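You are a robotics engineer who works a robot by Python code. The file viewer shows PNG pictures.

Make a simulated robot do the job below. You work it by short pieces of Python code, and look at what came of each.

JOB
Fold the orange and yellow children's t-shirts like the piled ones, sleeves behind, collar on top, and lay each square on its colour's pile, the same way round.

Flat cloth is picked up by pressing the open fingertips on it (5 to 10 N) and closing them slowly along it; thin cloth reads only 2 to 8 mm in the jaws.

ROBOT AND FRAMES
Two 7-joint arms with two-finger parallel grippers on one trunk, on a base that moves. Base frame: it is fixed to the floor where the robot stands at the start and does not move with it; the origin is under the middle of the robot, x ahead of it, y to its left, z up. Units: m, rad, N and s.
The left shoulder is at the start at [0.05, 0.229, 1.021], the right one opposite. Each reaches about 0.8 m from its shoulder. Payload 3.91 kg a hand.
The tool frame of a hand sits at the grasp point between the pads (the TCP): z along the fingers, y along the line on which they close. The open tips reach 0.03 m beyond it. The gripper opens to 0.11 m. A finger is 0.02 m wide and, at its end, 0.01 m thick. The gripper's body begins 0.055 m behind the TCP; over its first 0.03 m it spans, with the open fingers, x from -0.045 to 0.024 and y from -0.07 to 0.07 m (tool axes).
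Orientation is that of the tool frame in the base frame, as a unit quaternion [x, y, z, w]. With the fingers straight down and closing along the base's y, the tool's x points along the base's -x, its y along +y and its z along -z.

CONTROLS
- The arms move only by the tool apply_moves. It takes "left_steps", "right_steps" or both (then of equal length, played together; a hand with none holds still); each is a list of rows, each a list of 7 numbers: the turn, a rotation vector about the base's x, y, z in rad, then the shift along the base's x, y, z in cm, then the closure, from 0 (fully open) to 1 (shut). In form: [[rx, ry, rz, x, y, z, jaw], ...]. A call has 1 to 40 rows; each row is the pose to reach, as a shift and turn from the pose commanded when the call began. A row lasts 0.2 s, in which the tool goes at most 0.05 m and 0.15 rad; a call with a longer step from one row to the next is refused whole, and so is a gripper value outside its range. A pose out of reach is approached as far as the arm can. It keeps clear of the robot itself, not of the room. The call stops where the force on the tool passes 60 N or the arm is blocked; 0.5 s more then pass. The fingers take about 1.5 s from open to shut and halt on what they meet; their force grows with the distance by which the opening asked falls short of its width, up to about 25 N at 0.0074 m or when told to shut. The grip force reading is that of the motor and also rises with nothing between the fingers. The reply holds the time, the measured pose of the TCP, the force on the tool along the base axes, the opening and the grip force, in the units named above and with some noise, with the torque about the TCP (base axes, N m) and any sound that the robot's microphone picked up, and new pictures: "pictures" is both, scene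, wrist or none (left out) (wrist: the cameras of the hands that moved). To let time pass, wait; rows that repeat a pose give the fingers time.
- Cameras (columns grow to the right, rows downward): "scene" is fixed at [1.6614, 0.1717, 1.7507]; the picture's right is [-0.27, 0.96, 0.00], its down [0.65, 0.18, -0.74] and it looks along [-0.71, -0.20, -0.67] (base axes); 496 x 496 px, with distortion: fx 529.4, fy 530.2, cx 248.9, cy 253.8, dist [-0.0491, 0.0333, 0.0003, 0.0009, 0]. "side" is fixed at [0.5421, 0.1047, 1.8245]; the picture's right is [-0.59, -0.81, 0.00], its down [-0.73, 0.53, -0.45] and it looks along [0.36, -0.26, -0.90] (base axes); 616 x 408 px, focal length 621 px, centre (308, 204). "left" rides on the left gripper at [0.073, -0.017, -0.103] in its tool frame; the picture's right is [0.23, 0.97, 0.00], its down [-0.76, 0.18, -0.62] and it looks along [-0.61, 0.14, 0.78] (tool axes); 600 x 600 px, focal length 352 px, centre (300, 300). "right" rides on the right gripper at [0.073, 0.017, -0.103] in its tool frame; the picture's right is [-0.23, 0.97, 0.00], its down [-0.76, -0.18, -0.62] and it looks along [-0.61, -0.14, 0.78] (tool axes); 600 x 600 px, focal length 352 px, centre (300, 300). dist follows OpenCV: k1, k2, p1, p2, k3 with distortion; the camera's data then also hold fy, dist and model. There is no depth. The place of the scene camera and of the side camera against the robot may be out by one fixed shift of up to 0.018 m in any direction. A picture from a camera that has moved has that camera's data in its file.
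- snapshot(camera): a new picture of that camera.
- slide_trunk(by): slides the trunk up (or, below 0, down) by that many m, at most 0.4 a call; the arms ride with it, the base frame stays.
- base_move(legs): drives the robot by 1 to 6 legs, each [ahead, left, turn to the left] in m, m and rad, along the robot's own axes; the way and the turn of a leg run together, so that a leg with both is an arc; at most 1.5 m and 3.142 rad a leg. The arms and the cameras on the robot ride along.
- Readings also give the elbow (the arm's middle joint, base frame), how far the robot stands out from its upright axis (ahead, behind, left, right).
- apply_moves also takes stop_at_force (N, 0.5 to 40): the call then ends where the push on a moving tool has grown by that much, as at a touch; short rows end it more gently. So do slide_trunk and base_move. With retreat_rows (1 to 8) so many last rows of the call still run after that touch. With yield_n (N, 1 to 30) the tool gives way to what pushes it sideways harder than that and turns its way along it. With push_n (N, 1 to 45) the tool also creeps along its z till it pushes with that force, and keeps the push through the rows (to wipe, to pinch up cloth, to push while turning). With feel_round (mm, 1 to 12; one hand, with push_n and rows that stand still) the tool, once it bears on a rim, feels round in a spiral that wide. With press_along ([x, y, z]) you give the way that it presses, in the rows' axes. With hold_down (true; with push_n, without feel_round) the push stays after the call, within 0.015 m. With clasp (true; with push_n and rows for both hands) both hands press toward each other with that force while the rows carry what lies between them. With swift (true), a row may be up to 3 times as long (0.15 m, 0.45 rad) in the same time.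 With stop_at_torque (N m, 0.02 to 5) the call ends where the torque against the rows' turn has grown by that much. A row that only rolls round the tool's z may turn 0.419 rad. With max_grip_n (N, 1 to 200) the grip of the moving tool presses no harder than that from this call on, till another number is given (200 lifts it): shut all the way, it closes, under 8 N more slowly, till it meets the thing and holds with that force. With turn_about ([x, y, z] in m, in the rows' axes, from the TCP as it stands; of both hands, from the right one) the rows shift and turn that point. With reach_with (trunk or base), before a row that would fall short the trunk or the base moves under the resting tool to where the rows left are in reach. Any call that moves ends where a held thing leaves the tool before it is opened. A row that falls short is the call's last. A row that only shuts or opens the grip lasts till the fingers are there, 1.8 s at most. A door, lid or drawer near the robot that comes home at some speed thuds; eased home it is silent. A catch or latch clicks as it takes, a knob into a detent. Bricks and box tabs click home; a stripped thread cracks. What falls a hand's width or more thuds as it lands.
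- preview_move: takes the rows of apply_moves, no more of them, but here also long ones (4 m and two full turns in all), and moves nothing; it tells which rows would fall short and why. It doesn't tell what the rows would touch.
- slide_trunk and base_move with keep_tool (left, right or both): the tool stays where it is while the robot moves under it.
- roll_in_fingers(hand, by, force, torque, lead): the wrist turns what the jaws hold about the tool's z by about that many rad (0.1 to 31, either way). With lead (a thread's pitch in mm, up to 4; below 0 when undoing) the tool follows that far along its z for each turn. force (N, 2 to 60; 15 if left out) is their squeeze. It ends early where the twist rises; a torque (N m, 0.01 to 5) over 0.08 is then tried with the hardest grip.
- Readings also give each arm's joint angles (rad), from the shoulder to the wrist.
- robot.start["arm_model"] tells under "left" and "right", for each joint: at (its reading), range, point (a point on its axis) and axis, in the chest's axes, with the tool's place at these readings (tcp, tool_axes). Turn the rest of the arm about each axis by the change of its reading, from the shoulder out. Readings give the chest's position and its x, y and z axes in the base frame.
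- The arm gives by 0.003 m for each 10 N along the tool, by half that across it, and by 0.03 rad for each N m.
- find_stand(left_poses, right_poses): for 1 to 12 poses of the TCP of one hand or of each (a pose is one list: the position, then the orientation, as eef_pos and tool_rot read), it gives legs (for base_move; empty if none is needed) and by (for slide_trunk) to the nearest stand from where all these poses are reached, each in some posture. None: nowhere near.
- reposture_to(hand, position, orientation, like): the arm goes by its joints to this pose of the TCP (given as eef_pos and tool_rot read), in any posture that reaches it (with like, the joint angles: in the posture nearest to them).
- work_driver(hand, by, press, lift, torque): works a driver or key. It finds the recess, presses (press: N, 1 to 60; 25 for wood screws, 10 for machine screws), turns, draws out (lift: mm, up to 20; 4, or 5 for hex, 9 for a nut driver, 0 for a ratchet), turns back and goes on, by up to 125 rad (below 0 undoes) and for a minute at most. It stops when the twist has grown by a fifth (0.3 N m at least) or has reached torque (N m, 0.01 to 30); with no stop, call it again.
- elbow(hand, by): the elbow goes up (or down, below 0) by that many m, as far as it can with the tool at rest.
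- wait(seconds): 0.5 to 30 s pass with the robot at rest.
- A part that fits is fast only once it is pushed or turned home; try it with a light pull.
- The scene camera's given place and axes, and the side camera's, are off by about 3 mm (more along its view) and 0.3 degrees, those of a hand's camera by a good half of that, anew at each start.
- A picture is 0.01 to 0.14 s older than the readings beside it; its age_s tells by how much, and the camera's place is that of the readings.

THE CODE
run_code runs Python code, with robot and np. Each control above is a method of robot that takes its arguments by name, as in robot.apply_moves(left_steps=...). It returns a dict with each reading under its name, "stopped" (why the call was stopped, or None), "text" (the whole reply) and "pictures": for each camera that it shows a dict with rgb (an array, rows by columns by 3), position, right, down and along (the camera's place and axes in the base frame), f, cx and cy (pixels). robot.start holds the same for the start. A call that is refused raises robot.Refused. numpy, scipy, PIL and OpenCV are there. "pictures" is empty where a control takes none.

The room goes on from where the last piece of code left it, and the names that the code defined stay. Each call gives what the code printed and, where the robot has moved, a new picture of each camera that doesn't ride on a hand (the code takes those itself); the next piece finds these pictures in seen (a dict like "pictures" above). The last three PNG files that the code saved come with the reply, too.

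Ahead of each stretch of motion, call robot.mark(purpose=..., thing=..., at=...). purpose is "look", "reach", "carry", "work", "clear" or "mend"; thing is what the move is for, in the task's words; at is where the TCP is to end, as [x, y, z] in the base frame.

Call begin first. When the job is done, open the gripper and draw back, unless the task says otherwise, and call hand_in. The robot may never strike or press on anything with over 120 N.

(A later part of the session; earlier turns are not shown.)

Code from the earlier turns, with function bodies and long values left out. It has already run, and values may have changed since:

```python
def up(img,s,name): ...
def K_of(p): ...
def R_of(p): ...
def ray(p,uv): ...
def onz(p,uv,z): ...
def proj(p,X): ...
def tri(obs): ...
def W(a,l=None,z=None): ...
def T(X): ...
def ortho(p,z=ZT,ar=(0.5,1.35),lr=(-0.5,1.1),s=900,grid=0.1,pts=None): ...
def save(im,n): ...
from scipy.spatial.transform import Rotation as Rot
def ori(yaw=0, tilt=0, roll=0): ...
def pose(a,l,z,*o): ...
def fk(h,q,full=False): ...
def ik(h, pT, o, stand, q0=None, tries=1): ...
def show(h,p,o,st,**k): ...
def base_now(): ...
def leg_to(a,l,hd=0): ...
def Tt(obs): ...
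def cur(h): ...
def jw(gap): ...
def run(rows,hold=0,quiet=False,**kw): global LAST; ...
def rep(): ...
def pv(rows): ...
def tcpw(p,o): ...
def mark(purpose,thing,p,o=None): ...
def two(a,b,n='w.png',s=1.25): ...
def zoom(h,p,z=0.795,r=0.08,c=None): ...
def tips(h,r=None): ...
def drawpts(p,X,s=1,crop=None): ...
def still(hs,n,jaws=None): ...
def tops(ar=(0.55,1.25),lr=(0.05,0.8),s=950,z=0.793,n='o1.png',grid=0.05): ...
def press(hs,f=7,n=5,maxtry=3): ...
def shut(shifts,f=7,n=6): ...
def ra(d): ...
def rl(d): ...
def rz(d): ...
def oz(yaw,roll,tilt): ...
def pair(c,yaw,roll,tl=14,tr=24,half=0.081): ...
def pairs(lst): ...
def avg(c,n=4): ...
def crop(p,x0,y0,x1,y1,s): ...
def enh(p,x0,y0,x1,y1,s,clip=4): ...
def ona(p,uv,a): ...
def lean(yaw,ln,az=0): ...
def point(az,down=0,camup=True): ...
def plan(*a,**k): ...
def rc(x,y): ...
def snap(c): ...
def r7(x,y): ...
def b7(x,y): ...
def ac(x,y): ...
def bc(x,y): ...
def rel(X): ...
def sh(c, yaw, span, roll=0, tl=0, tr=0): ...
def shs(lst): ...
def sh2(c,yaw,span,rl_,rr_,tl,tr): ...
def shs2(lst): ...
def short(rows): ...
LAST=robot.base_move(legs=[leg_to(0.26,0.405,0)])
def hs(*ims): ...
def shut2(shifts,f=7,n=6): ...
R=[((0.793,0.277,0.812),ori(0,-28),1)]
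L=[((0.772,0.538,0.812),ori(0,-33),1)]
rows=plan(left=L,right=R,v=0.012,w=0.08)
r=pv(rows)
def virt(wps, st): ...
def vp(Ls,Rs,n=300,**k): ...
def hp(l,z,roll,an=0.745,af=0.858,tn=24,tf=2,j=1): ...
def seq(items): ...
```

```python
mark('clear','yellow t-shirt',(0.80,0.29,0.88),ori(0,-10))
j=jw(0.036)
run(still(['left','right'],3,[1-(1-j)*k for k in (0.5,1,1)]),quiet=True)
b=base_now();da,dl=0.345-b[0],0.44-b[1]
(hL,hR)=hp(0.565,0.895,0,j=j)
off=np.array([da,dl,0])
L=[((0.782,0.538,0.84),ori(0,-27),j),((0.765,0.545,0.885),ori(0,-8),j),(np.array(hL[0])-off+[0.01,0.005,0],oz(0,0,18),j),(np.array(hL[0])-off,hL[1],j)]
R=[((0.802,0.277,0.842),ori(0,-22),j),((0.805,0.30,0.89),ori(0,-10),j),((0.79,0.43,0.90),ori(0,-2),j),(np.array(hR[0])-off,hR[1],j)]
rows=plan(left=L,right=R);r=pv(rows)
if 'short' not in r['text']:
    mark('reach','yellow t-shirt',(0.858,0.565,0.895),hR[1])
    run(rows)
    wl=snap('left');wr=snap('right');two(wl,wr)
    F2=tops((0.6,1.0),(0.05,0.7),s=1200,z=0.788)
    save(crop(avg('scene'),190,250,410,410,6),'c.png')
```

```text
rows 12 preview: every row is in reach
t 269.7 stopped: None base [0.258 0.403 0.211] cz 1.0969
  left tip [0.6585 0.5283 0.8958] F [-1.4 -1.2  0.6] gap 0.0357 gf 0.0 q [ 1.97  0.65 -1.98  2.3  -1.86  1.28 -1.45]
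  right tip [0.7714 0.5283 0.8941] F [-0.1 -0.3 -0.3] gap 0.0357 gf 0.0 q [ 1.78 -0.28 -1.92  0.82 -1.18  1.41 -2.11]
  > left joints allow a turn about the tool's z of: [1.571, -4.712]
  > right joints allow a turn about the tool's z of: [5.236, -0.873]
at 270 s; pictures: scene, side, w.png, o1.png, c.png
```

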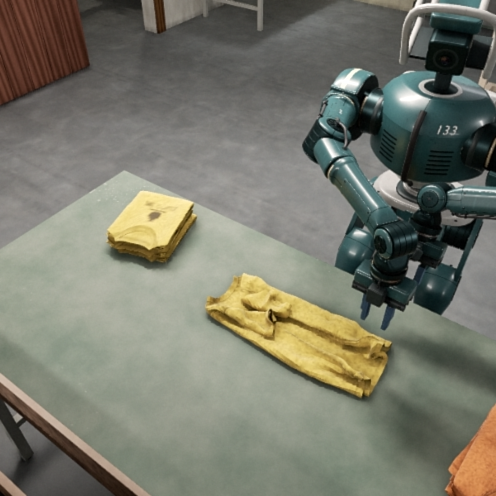

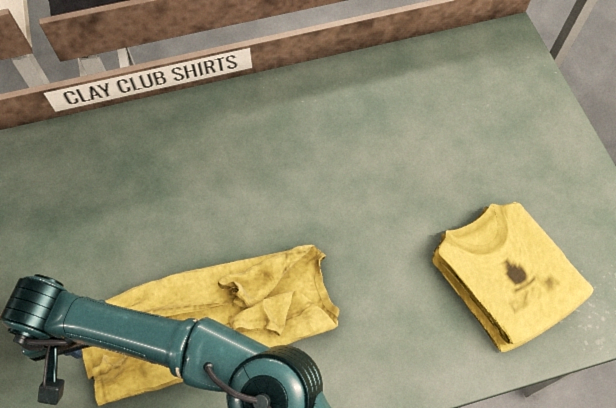

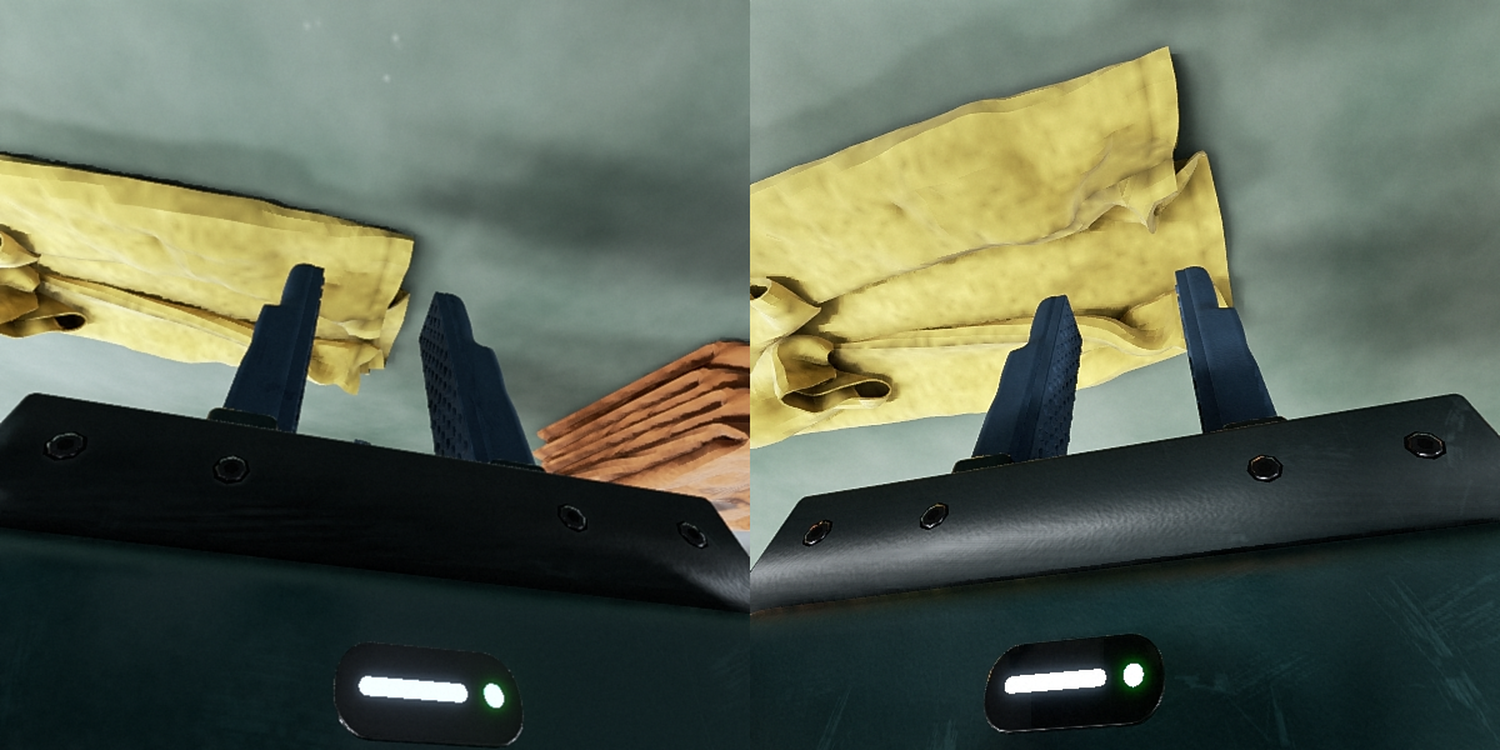

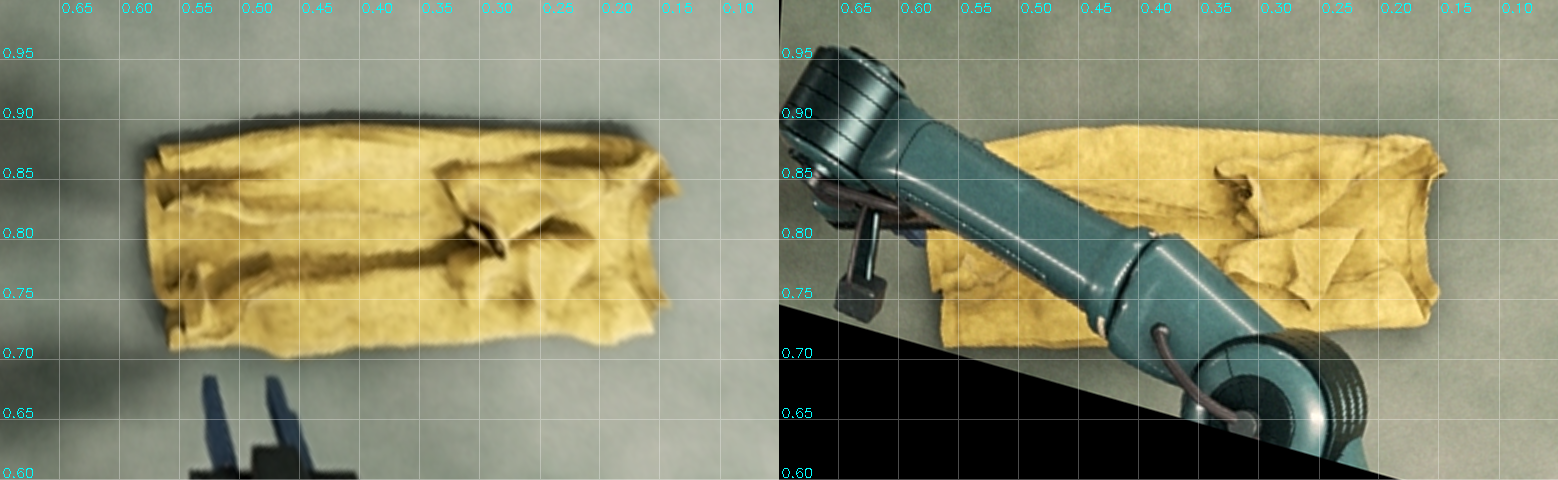

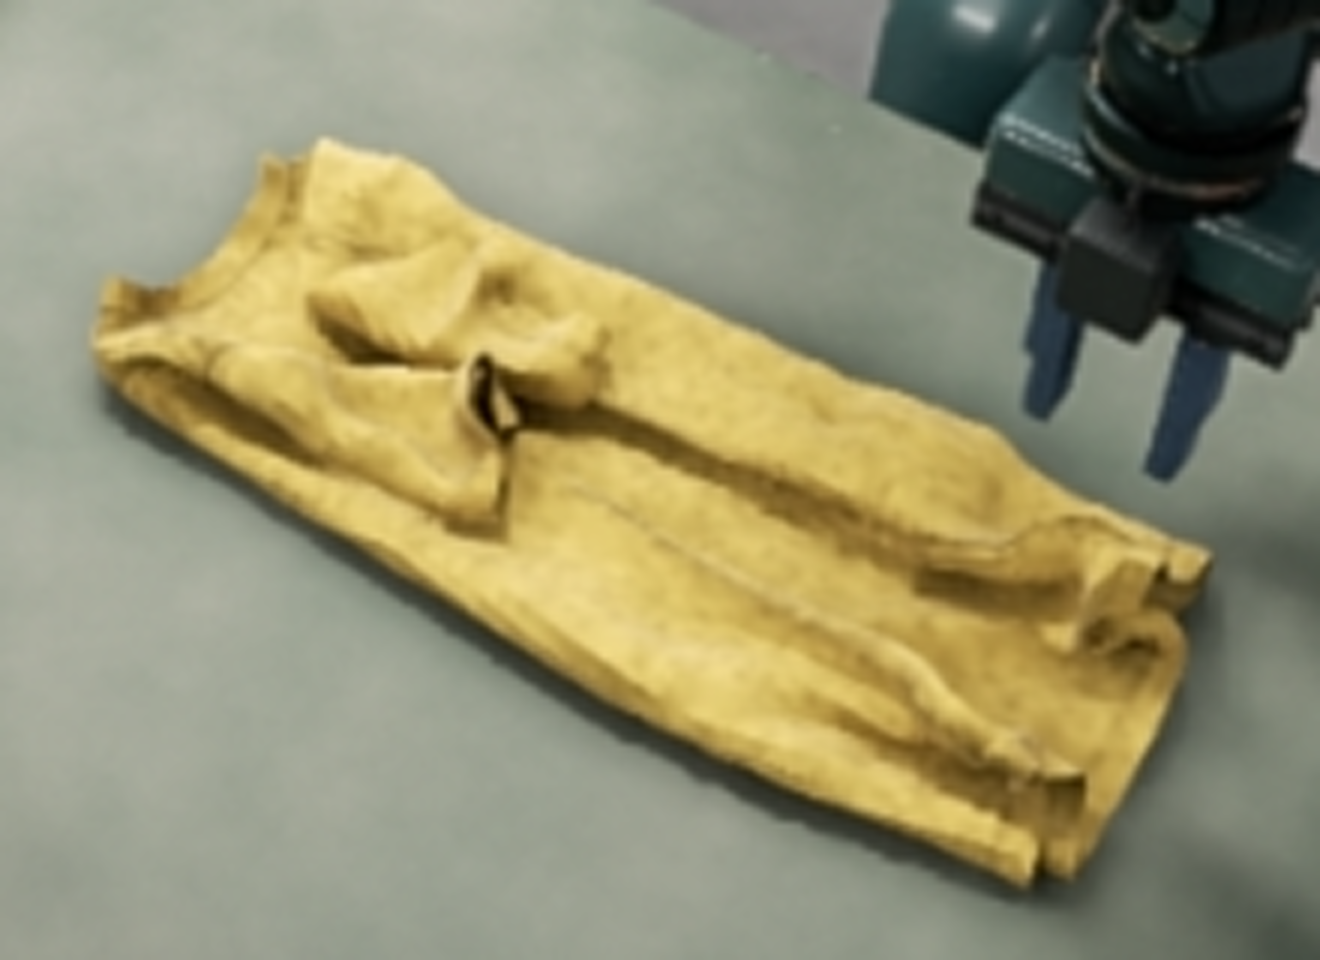

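```python
LAST=robot.base_move(legs=[leg_to(0.345,0.452,0)]);rep()
wl=avg('left',3);wr=avg('right',3);two(wl,wr)
save(hs(ortho(wl,0.79,(0.69,0.91),(0.44,0.62),3500,0.02),ortho(wr,0.787,(0.69,0.91),(0.44,0.62),3500,0.02)),'c.png')
st=tuple(base_now())
for an,af,tn,tf in [(0.765,0.857,24,-3),(0.76,0.857,26,0),(0.755,0.857,24,0)]:
    k=dict(an=an,af=af,tn=tn,tf=tf);s2=(0.345,0.24,0)
    print(an,af,tn,tf,vp(*seq([(hp(0.56,0.83,-8,**k),st),(hp(0.56,0.785,-8,**k),st),(hp(0.47,0.89,10,**k),st),(hp(0.18,0.82,35,**k),s2)]),n=200))
```

```text
t 271.1 stopped: None base [0.345 0.457 0.211] cz 1.0969
  left tip [0.7463 0.5766 0.8951] F [-1.9 -1.1  0.3] gap 0.0357 gf 0.0 q [ 1.97  0.65 -1.98  2.3  -1.86  1.27 -1.45]
  right tip [0.859  0.5762 0.8946] F [-0.3 -0.2 -0.4] gap 0.0357 gf 0.0 q [ 1.78 -0.27 -1.92  0.82 -1.18  1.41 -2.11]
0.765 0.857 24 -3 13 rows: every row is in reach
0.76 0.857 26 0 13 rows: every row is in reach
0.755 0.857 24 0 13 rows: every row is in reach
at 271 s; pictures: scene, side, w.png, c.png
```

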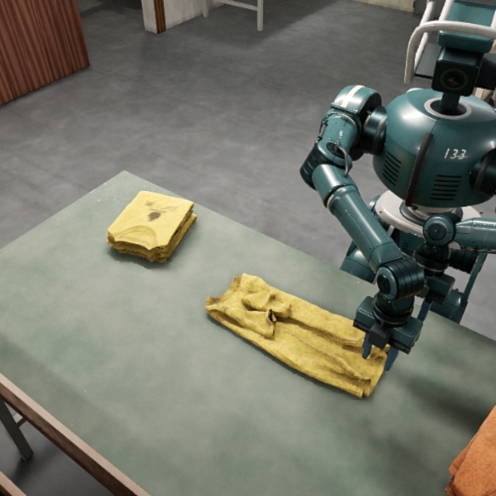

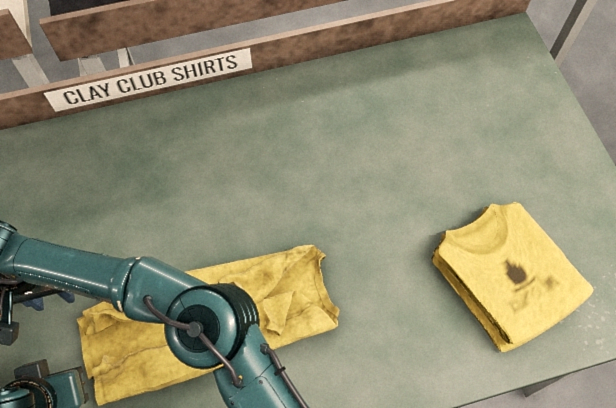

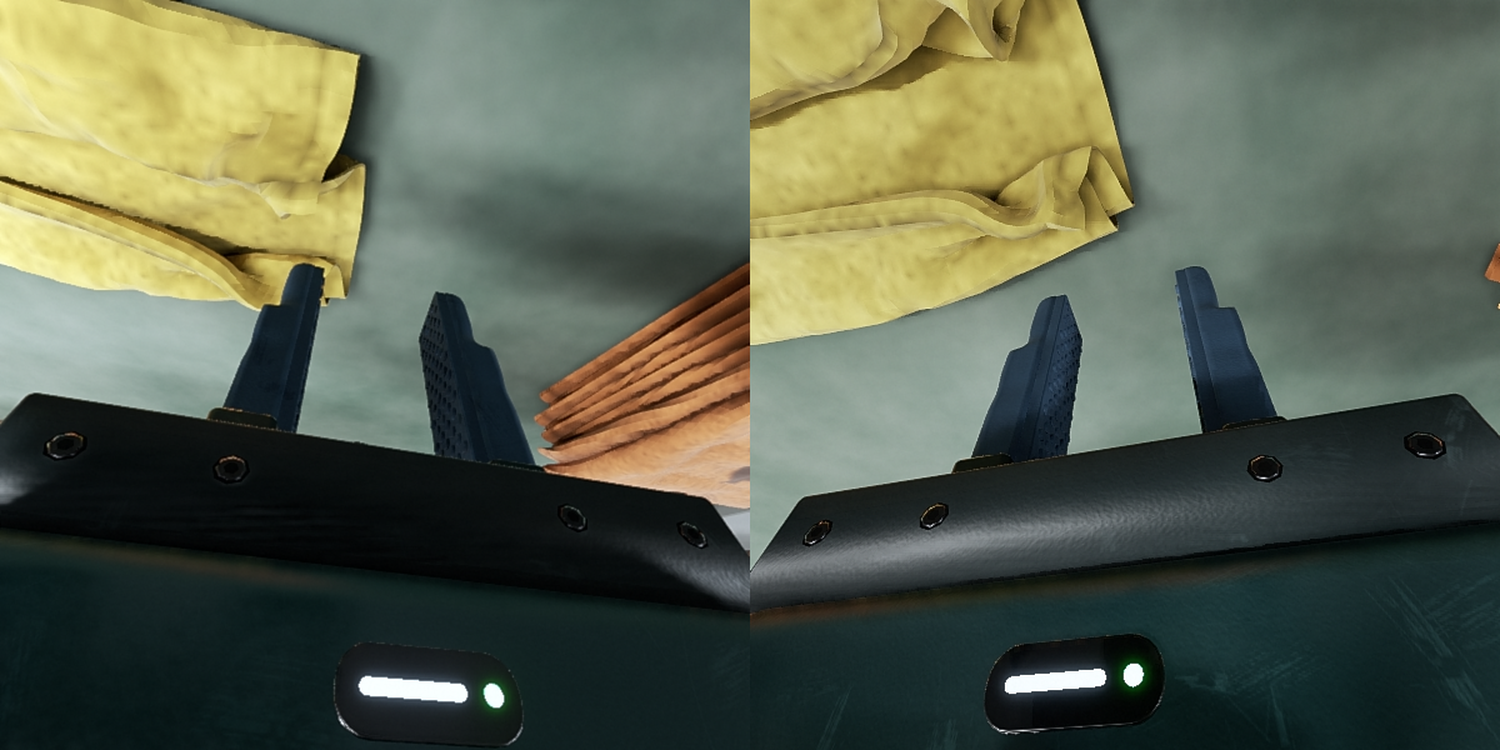

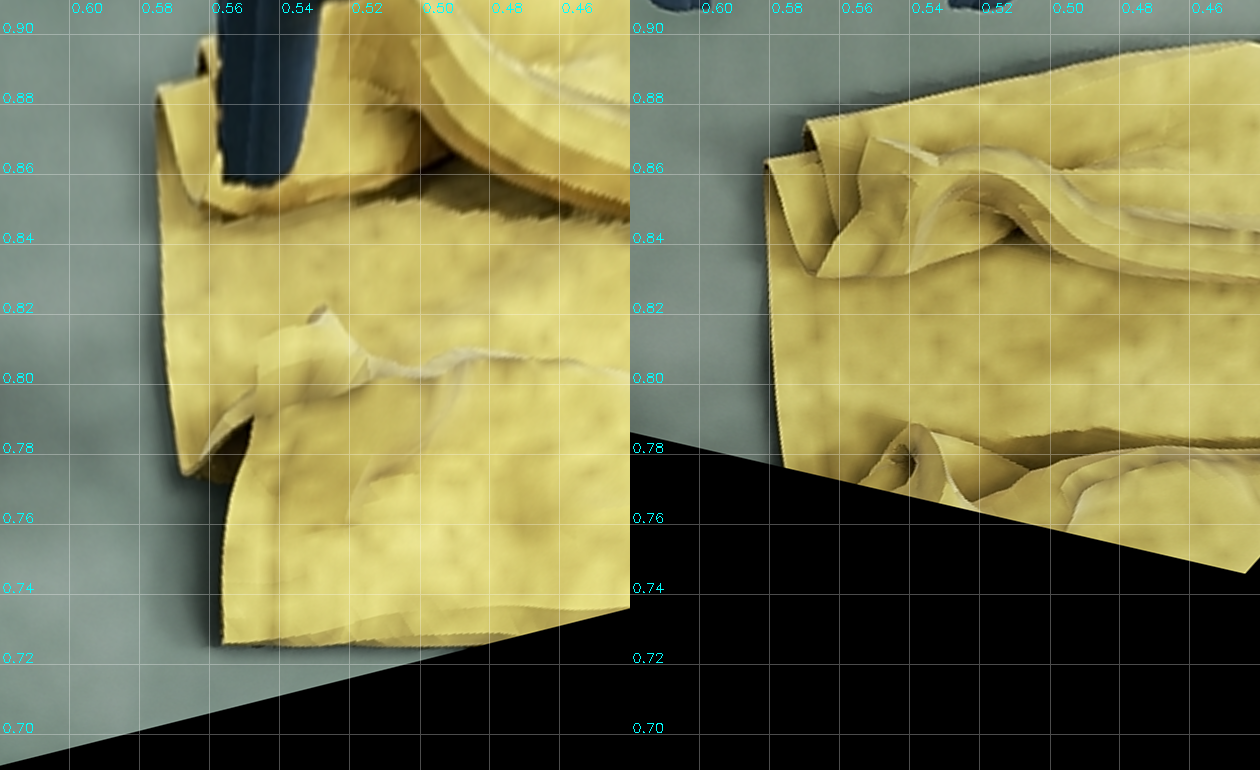

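```python
oN=oz(0,-8,24);oF=oz(0,-8,-2);j=jw(0.045)
mark('reach','yellow t-shirt',(0.856,0.5625,0.785),oF)
rows=plan(left=[((0.762,0.556,0.845),oN,j),((0.766,0.552,0.815),oN,j)],right=[((0.857,0.565,0.845),oF,j),((0.856,0.563,0.812),oF,j)],v=0.03)
r=pv(rows)
if 'short' not in r['text']:
    run(rows)
    wl=snap('left');wr=snap('right');two(wl,wr)
    save(hs(zoom('left',wl,0.79,0.06),zoom('right',wr,0.785,0.06)),'c.png')
```

```text
rows 5 preview: every row is in reach
t 273.0 stopped: None base [0.346 0.458 0.211] cz 1.0969
  left tip [0.766 0.552 0.815] F [-1.7 -0.9  0.5] gap 0.0447 gf 0.1 q [ 1.73  0.63 -2.05  2.2  -2.17  1.1  -1.35]
  right tip [0.856  0.563  0.8123] F [-0.4 -0.3 -0.1] gap 0.0445 gf 0.2 q [ 1.58 -0.41 -2.02  0.56 -1.23  1.47 -2.2 ]
  > left joints allow a turn about the tool's z of: [2.094, -5.411]
  > right joints allow a turn about the tool's z of: [5.061, -0.698]
at 273 s; pictures: scene, side, w.png, c.png
```

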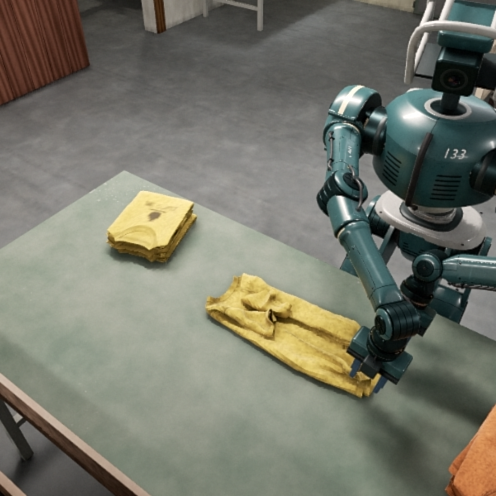

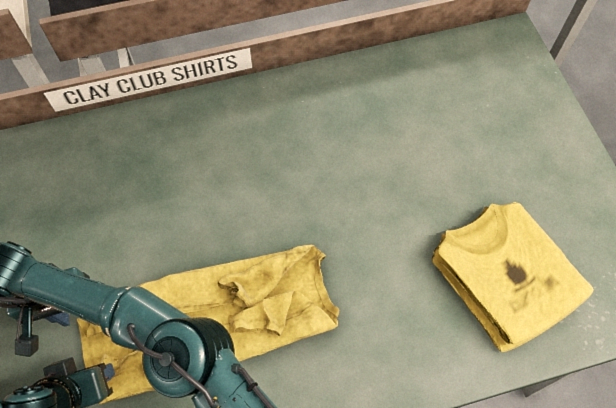

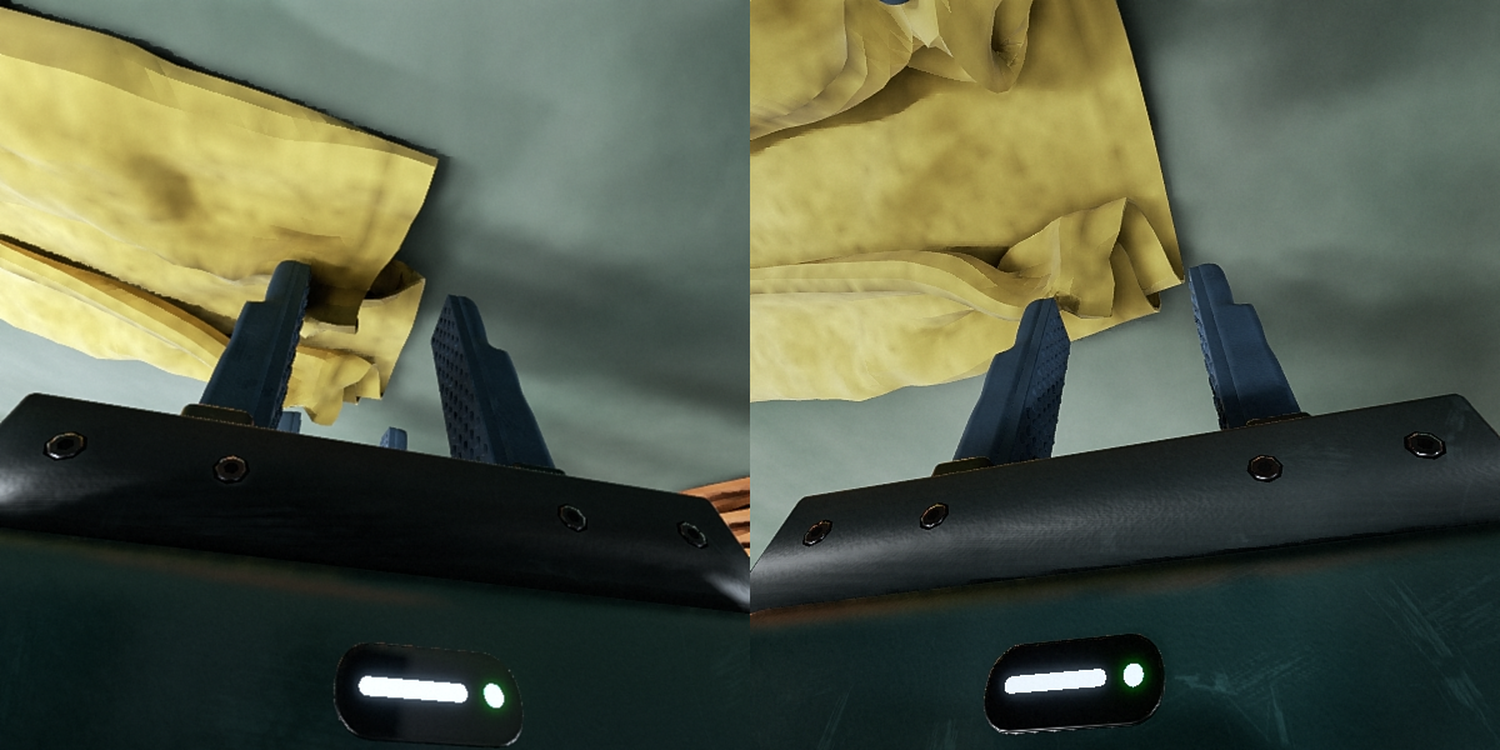

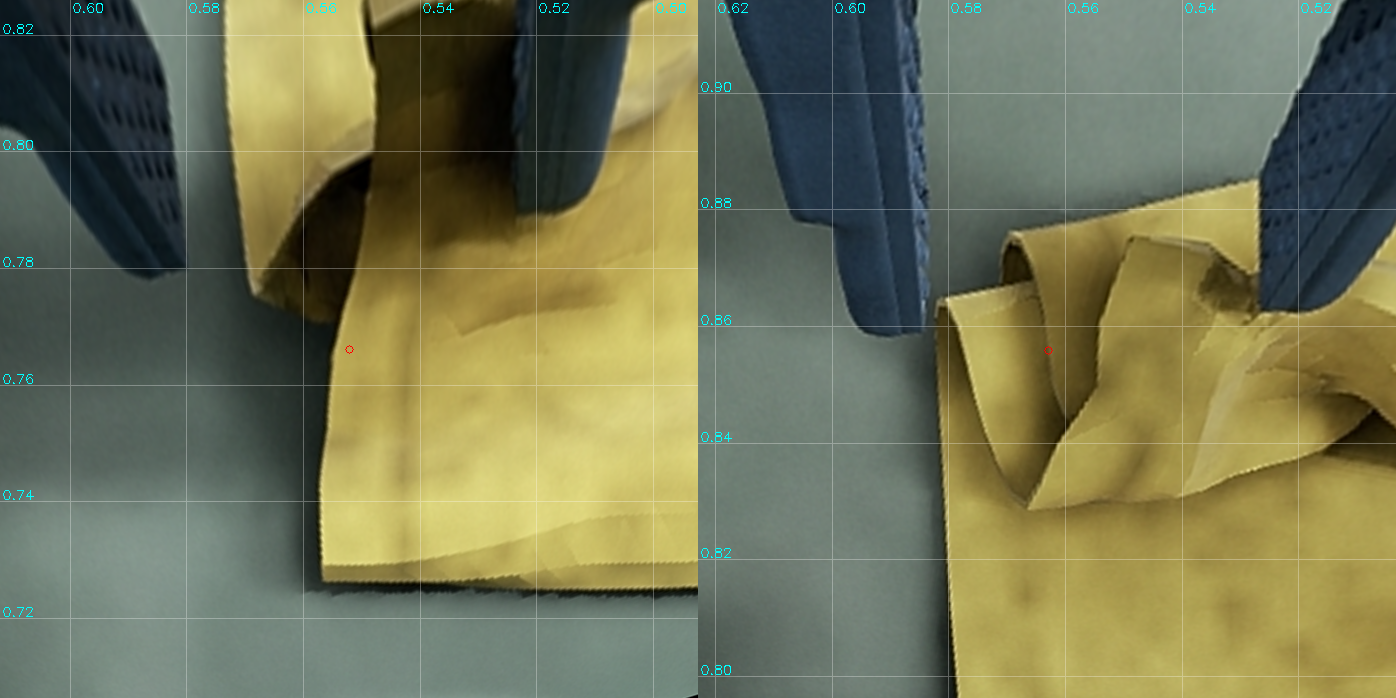

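```python
rows=plan(left=[((0.768,0.549,0.795),oN,None)],right=[((0.854,0.562,0.787),oF,None)],v=0.012);r=pv(rows)
if 'short' not in r['text']:
    run(rows,quiet=True)
    print(press(['left','right'],6.5));rep()
    shut({'left':(0,-0.012,0),'right':(0,-0.012,0)},6.5)
    wl=snap('left');wr=snap('right');two(wl,wr)
```

```text
rows 4 preview: every row is in reach
True
t 275.6 stopped: None base [0.346 0.458 0.096] cz 1.0973
  left tip [0.7683 0.5488 0.7916] F [-1.9 -0.4  7.5] gap 0.0445 gf 0.0 q [ 1.68  0.61 -2.09  2.16 -2.24  1.06 -1.32]
  right tip [0.8529 0.562  0.7818] F [-1.3 -1.5  6.7] gap 0.0443 gf 0.1 q [ 1.49 -0.41 -1.98  0.54 -1.34  1.45 -2.21]
  > left_mean force: [-1.69, -0.06, 4.19]
  > right_mean force: [-0.69, -0.42, 3.19]
  > left joints allow a turn about the tool's z of: [2.094, -5.236]
  > right joints allow a turn about the tool's z of: [5.061, -0.698]
t 277.8 stopped: None base [0.346 0.458 0.211] cz 1.0971
  left tip [0.7682 0.5374 0.7894] F [-1.9  0.8  6.3] gap 0.0067 gf 4.7 q [ 1.67  0.57 -2.07  2.14 -2.24  1.07 -1.3 ]
  right tip [0.8523 0.5502 0.7826] F [-1.6 -0.2  6.4] gap 0.0057 gf 18.8 q [ 1.52 -0.36 -1.98  0.63 -1.34  1.44 -2.17]
  > left_mean force: [-1.29, 1.32, 6.3]
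  > right_mean force: [-1.56, 0.44, 7.29]
  > left joints allow a turn about the tool's z of: [2.094, -5.236]
  > right joints allow a turn about the tool's z of: [5.236, -0.698]
at 278 s; pictures: scene, side, w.png
```

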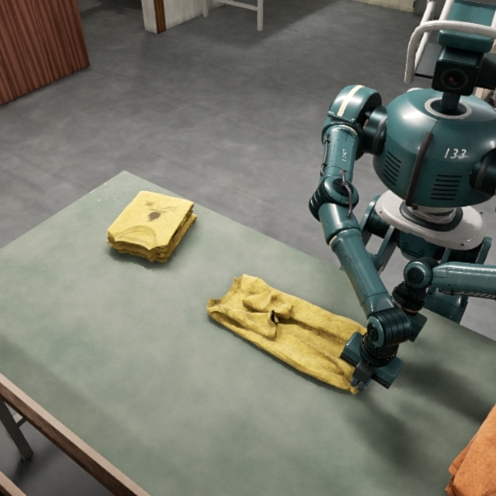

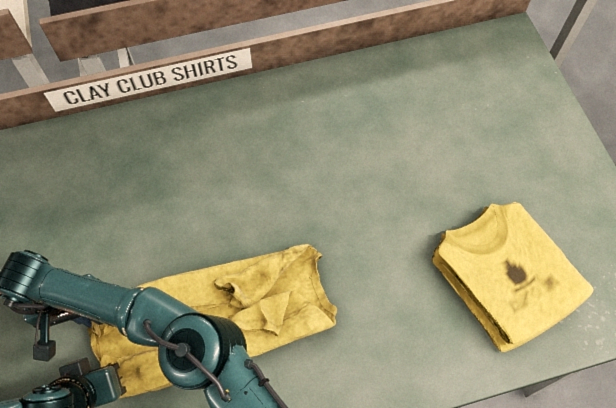

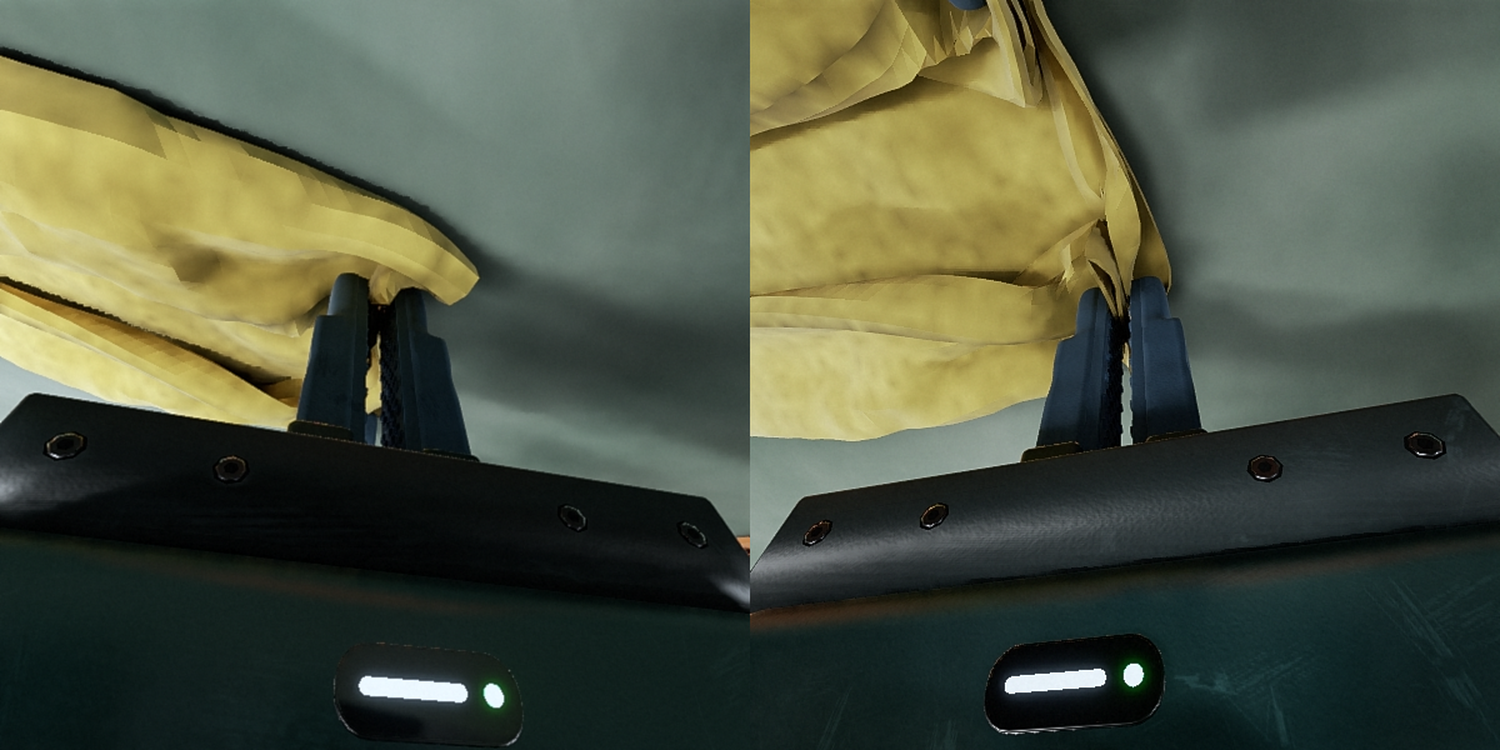

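```python
pL,_=cur('left');pR,_=cur('right')
def hq(dl,z,roll,da=0):
    return ((pL[0]+da,pL[1]+dl,z+0.005),oz(0,roll,24),1),((pR[0]+da,pR[1]+dl,z),oz(0,roll,-2),1)
st=tuple(base_now());s2=(0.357,0.25,0)
items=[(hq(-0.004,0.80,-8),st),(hq(-0.035,0.858,-2),st),(hq(-0.085,0.895,10),st)]
print(vp(*seq(items+[(hq(-0.33,0.86,26,0.011),s2),(hq(-0.365,0.82,36,0.011),s2)])))
mark('work','yellow t-shirt',(0.863,0.19,0.82),oz(0,35,-2))
rows=plan(*seq(items),v=0.028);r=pv(rows)
if 'short' not in r['text']:
    run(rows)
    wl=snap('left');wr=snap('right');two(wl,wr)
```

```text
9 rows: every row is in reach
rows 7 preview: every row is in reach
t 280.3 stopped: None base [0.346 0.458 0.211] cz 1.0972
  left tip [0.7678 0.4519 0.8973] F [-1.5 -0.9  0.5] gap 0.0063 gf 3.1 q [ 1.89  0.11 -1.87  1.88 -1.73  1.47 -1.4 ]
  right tip [0.8531 0.4649 0.8907] F [-0.3 -0.2 -0.4] gap 0.0055 gf 17.6 q [ 1.73  0.23 -1.78  1.32 -1.26  1.31 -2.11]
  > left joints allow a turn about the tool's z of: [1.571, -4.538]
  > right joints allow a turn about the tool's z of: [5.411, -0.873]
at 280 s; pictures: scene, side, w.png
```

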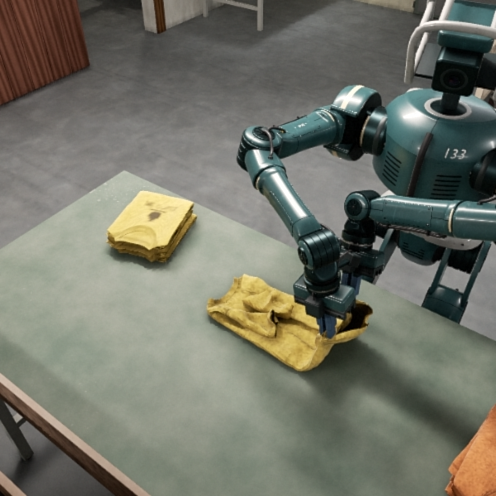

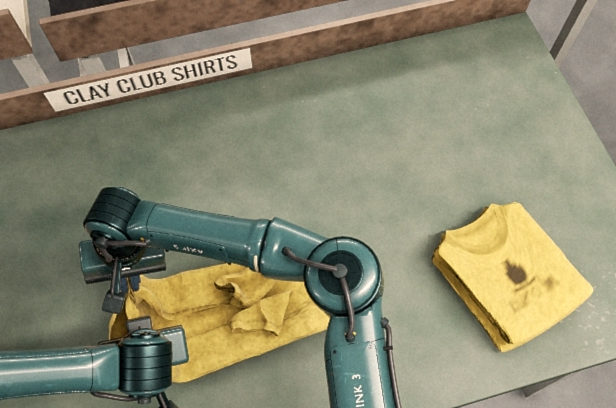

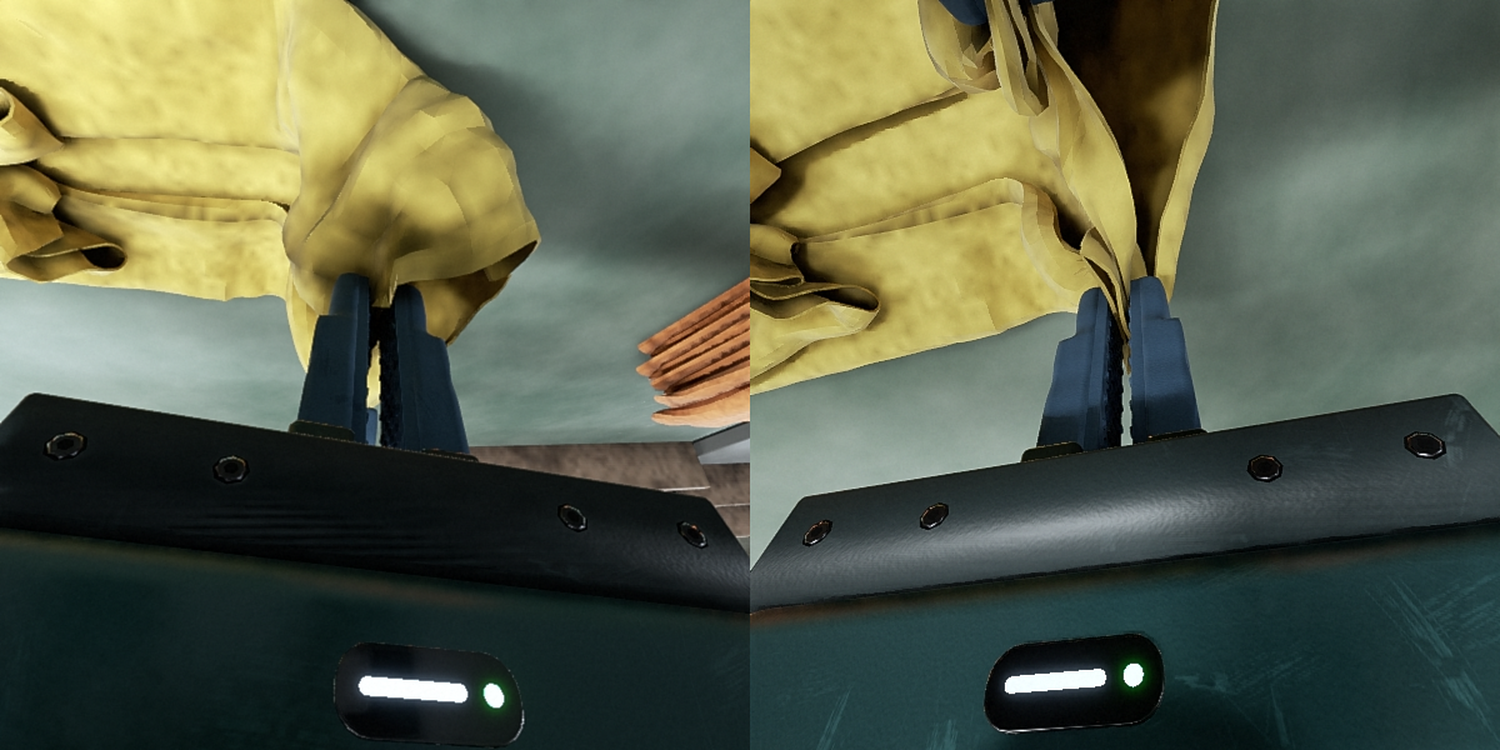

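```python
LAST=robot.base_move(legs=[leg_to(0.357,0.262,0)]);rep()
wl=snap('left');wr=snap('right');two(wl,wr)
F3=tops((0.6,1.0),(0.05,0.7),s=1200,z=0.795)
```

```text
t 282.9 stopped: None base [ 0.358  0.262 -0.075] cz 1.0971
  left tip [0.778  0.2544 0.8971] F [-1.5 -0.6  0.5] gap 0.0063 gf 2.7 q [ 1.89  0.11 -1.87  1.88 -1.73  1.47 -1.4 ]
  right tip [0.8631 0.2667 0.8911] F [-0.3 -0.1 -0.4] gap 0.0055 gf 18.1 q [ 1.73  0.24 -1.78  1.32 -1.26  1.31 -2.11]
at 283 s; pictures: scene, side, w.png, o1.png
```

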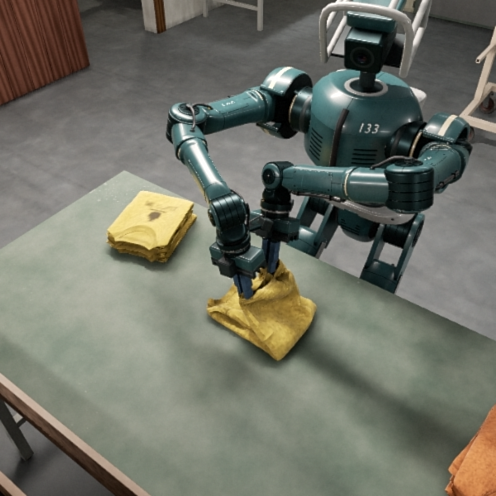

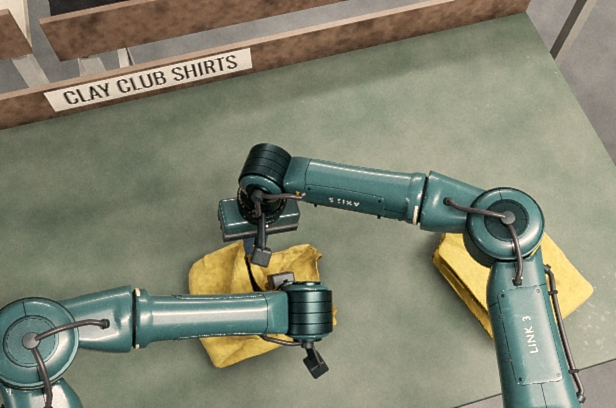

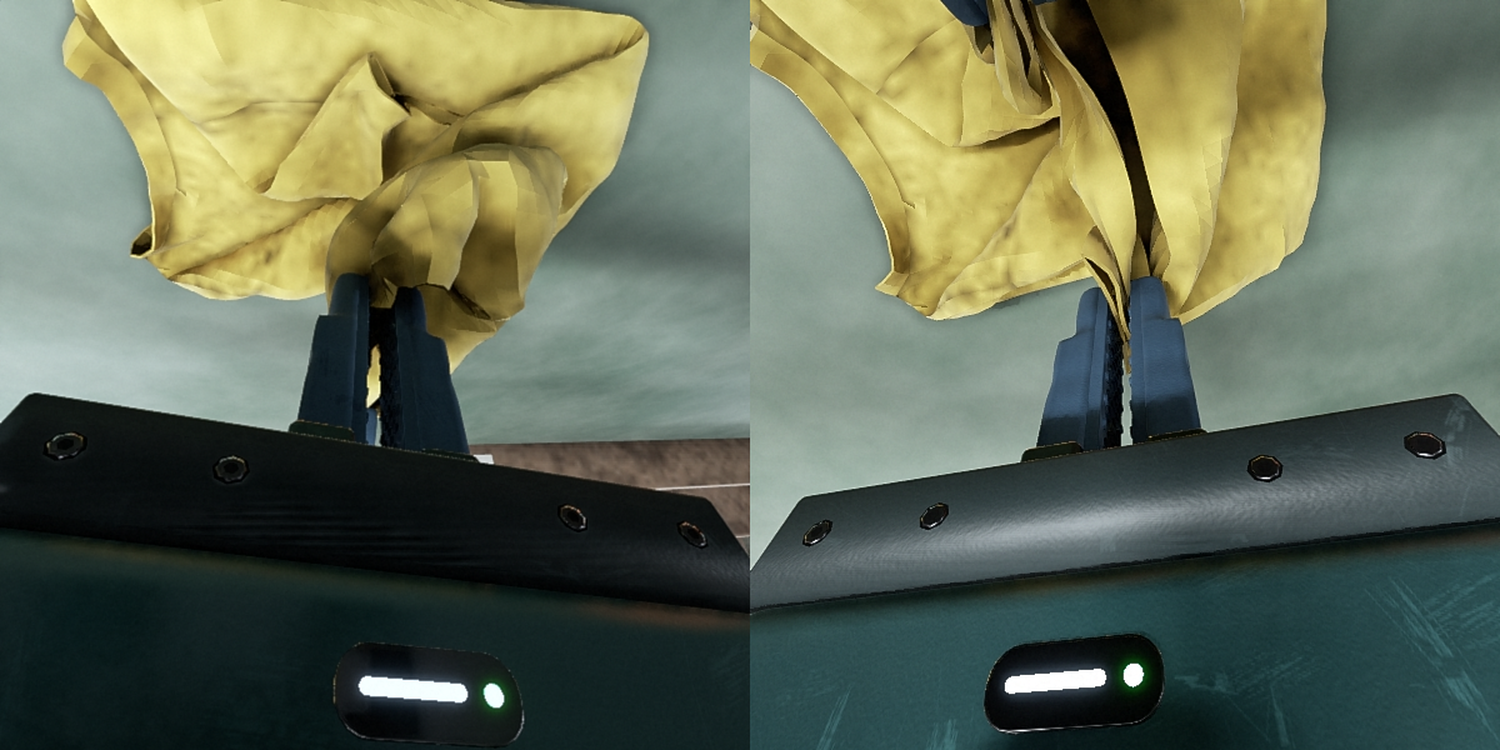

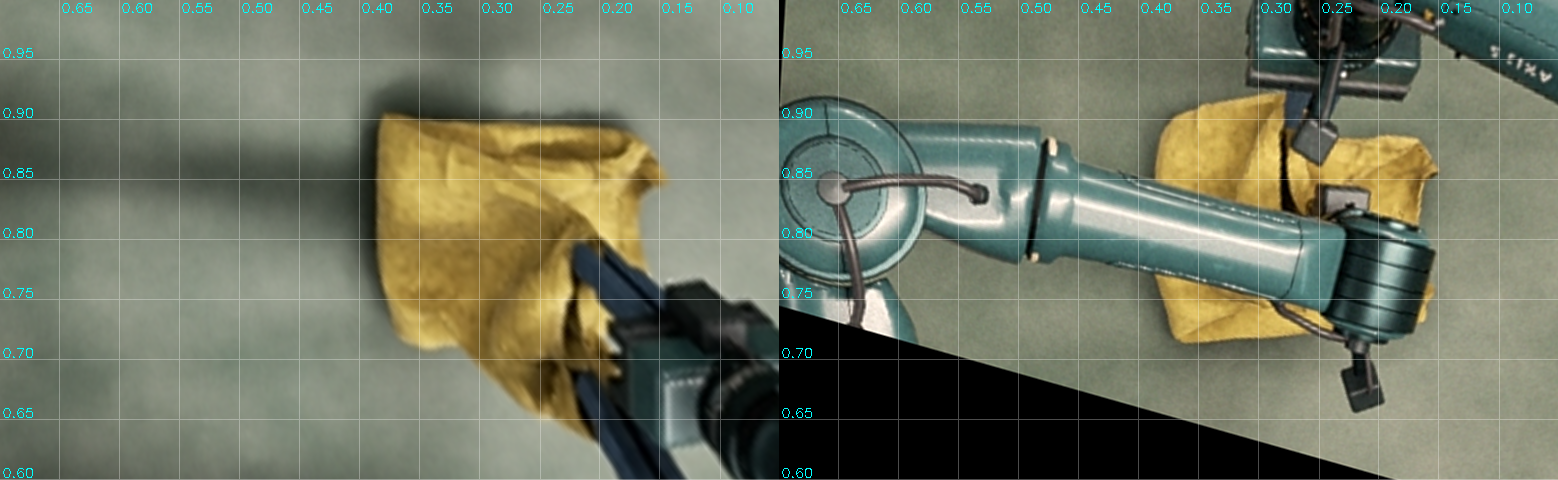

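```python
L=[((0.778,0.222,0.872),oz(0,24,24),1),((0.778,0.196,0.832),oz(0,36,24),1)]
R=[((0.863,0.232,0.866),oz(0,24,-2),1),((0.863,0.204,0.826),oz(0,36,-2),1)]
rows=plan(left=L,right=R,v=0.022,w=0.1);r=pv(rows)
if 'short' not in r['text']:
    run(rows)
    wl=snap('left');wr=snap('right');two(wl,wr)
    F3=tops((0.6,1.0),(0.05,0.55),s=1500,z=0.795)
    save(crop(avg('scene'),180,240,340,380,7),'c.png')
```

```text
rows 7 preview: every row is in reach
t 284.8 stopped: None base [ 0.358  0.262 -0.075] cz 1.0976
  left tip [0.7778 0.1952 0.8324] F [-1.4 -0.1  0.9] gap 0.0063 gf 2.9 q [ 1.69 -0.41 -2.04  1.3  -1.69  1.74 -1.6 ]
  right tip [0.8633 0.203  0.8258] F [-0.6 -0.1 -0.6] gap 0.0055 gf 17.9 q [ 1.42  0.63 -1.64  1.48 -1.16  0.99 -2.5 ]
  > left joints allow a turn about the tool's z of: [1.396, -4.712]
  > right joints allow a turn about the tool's z of: [6.109, -0.524]
at 285 s; pictures: scene, side, w.png, o1.png, c.png
```

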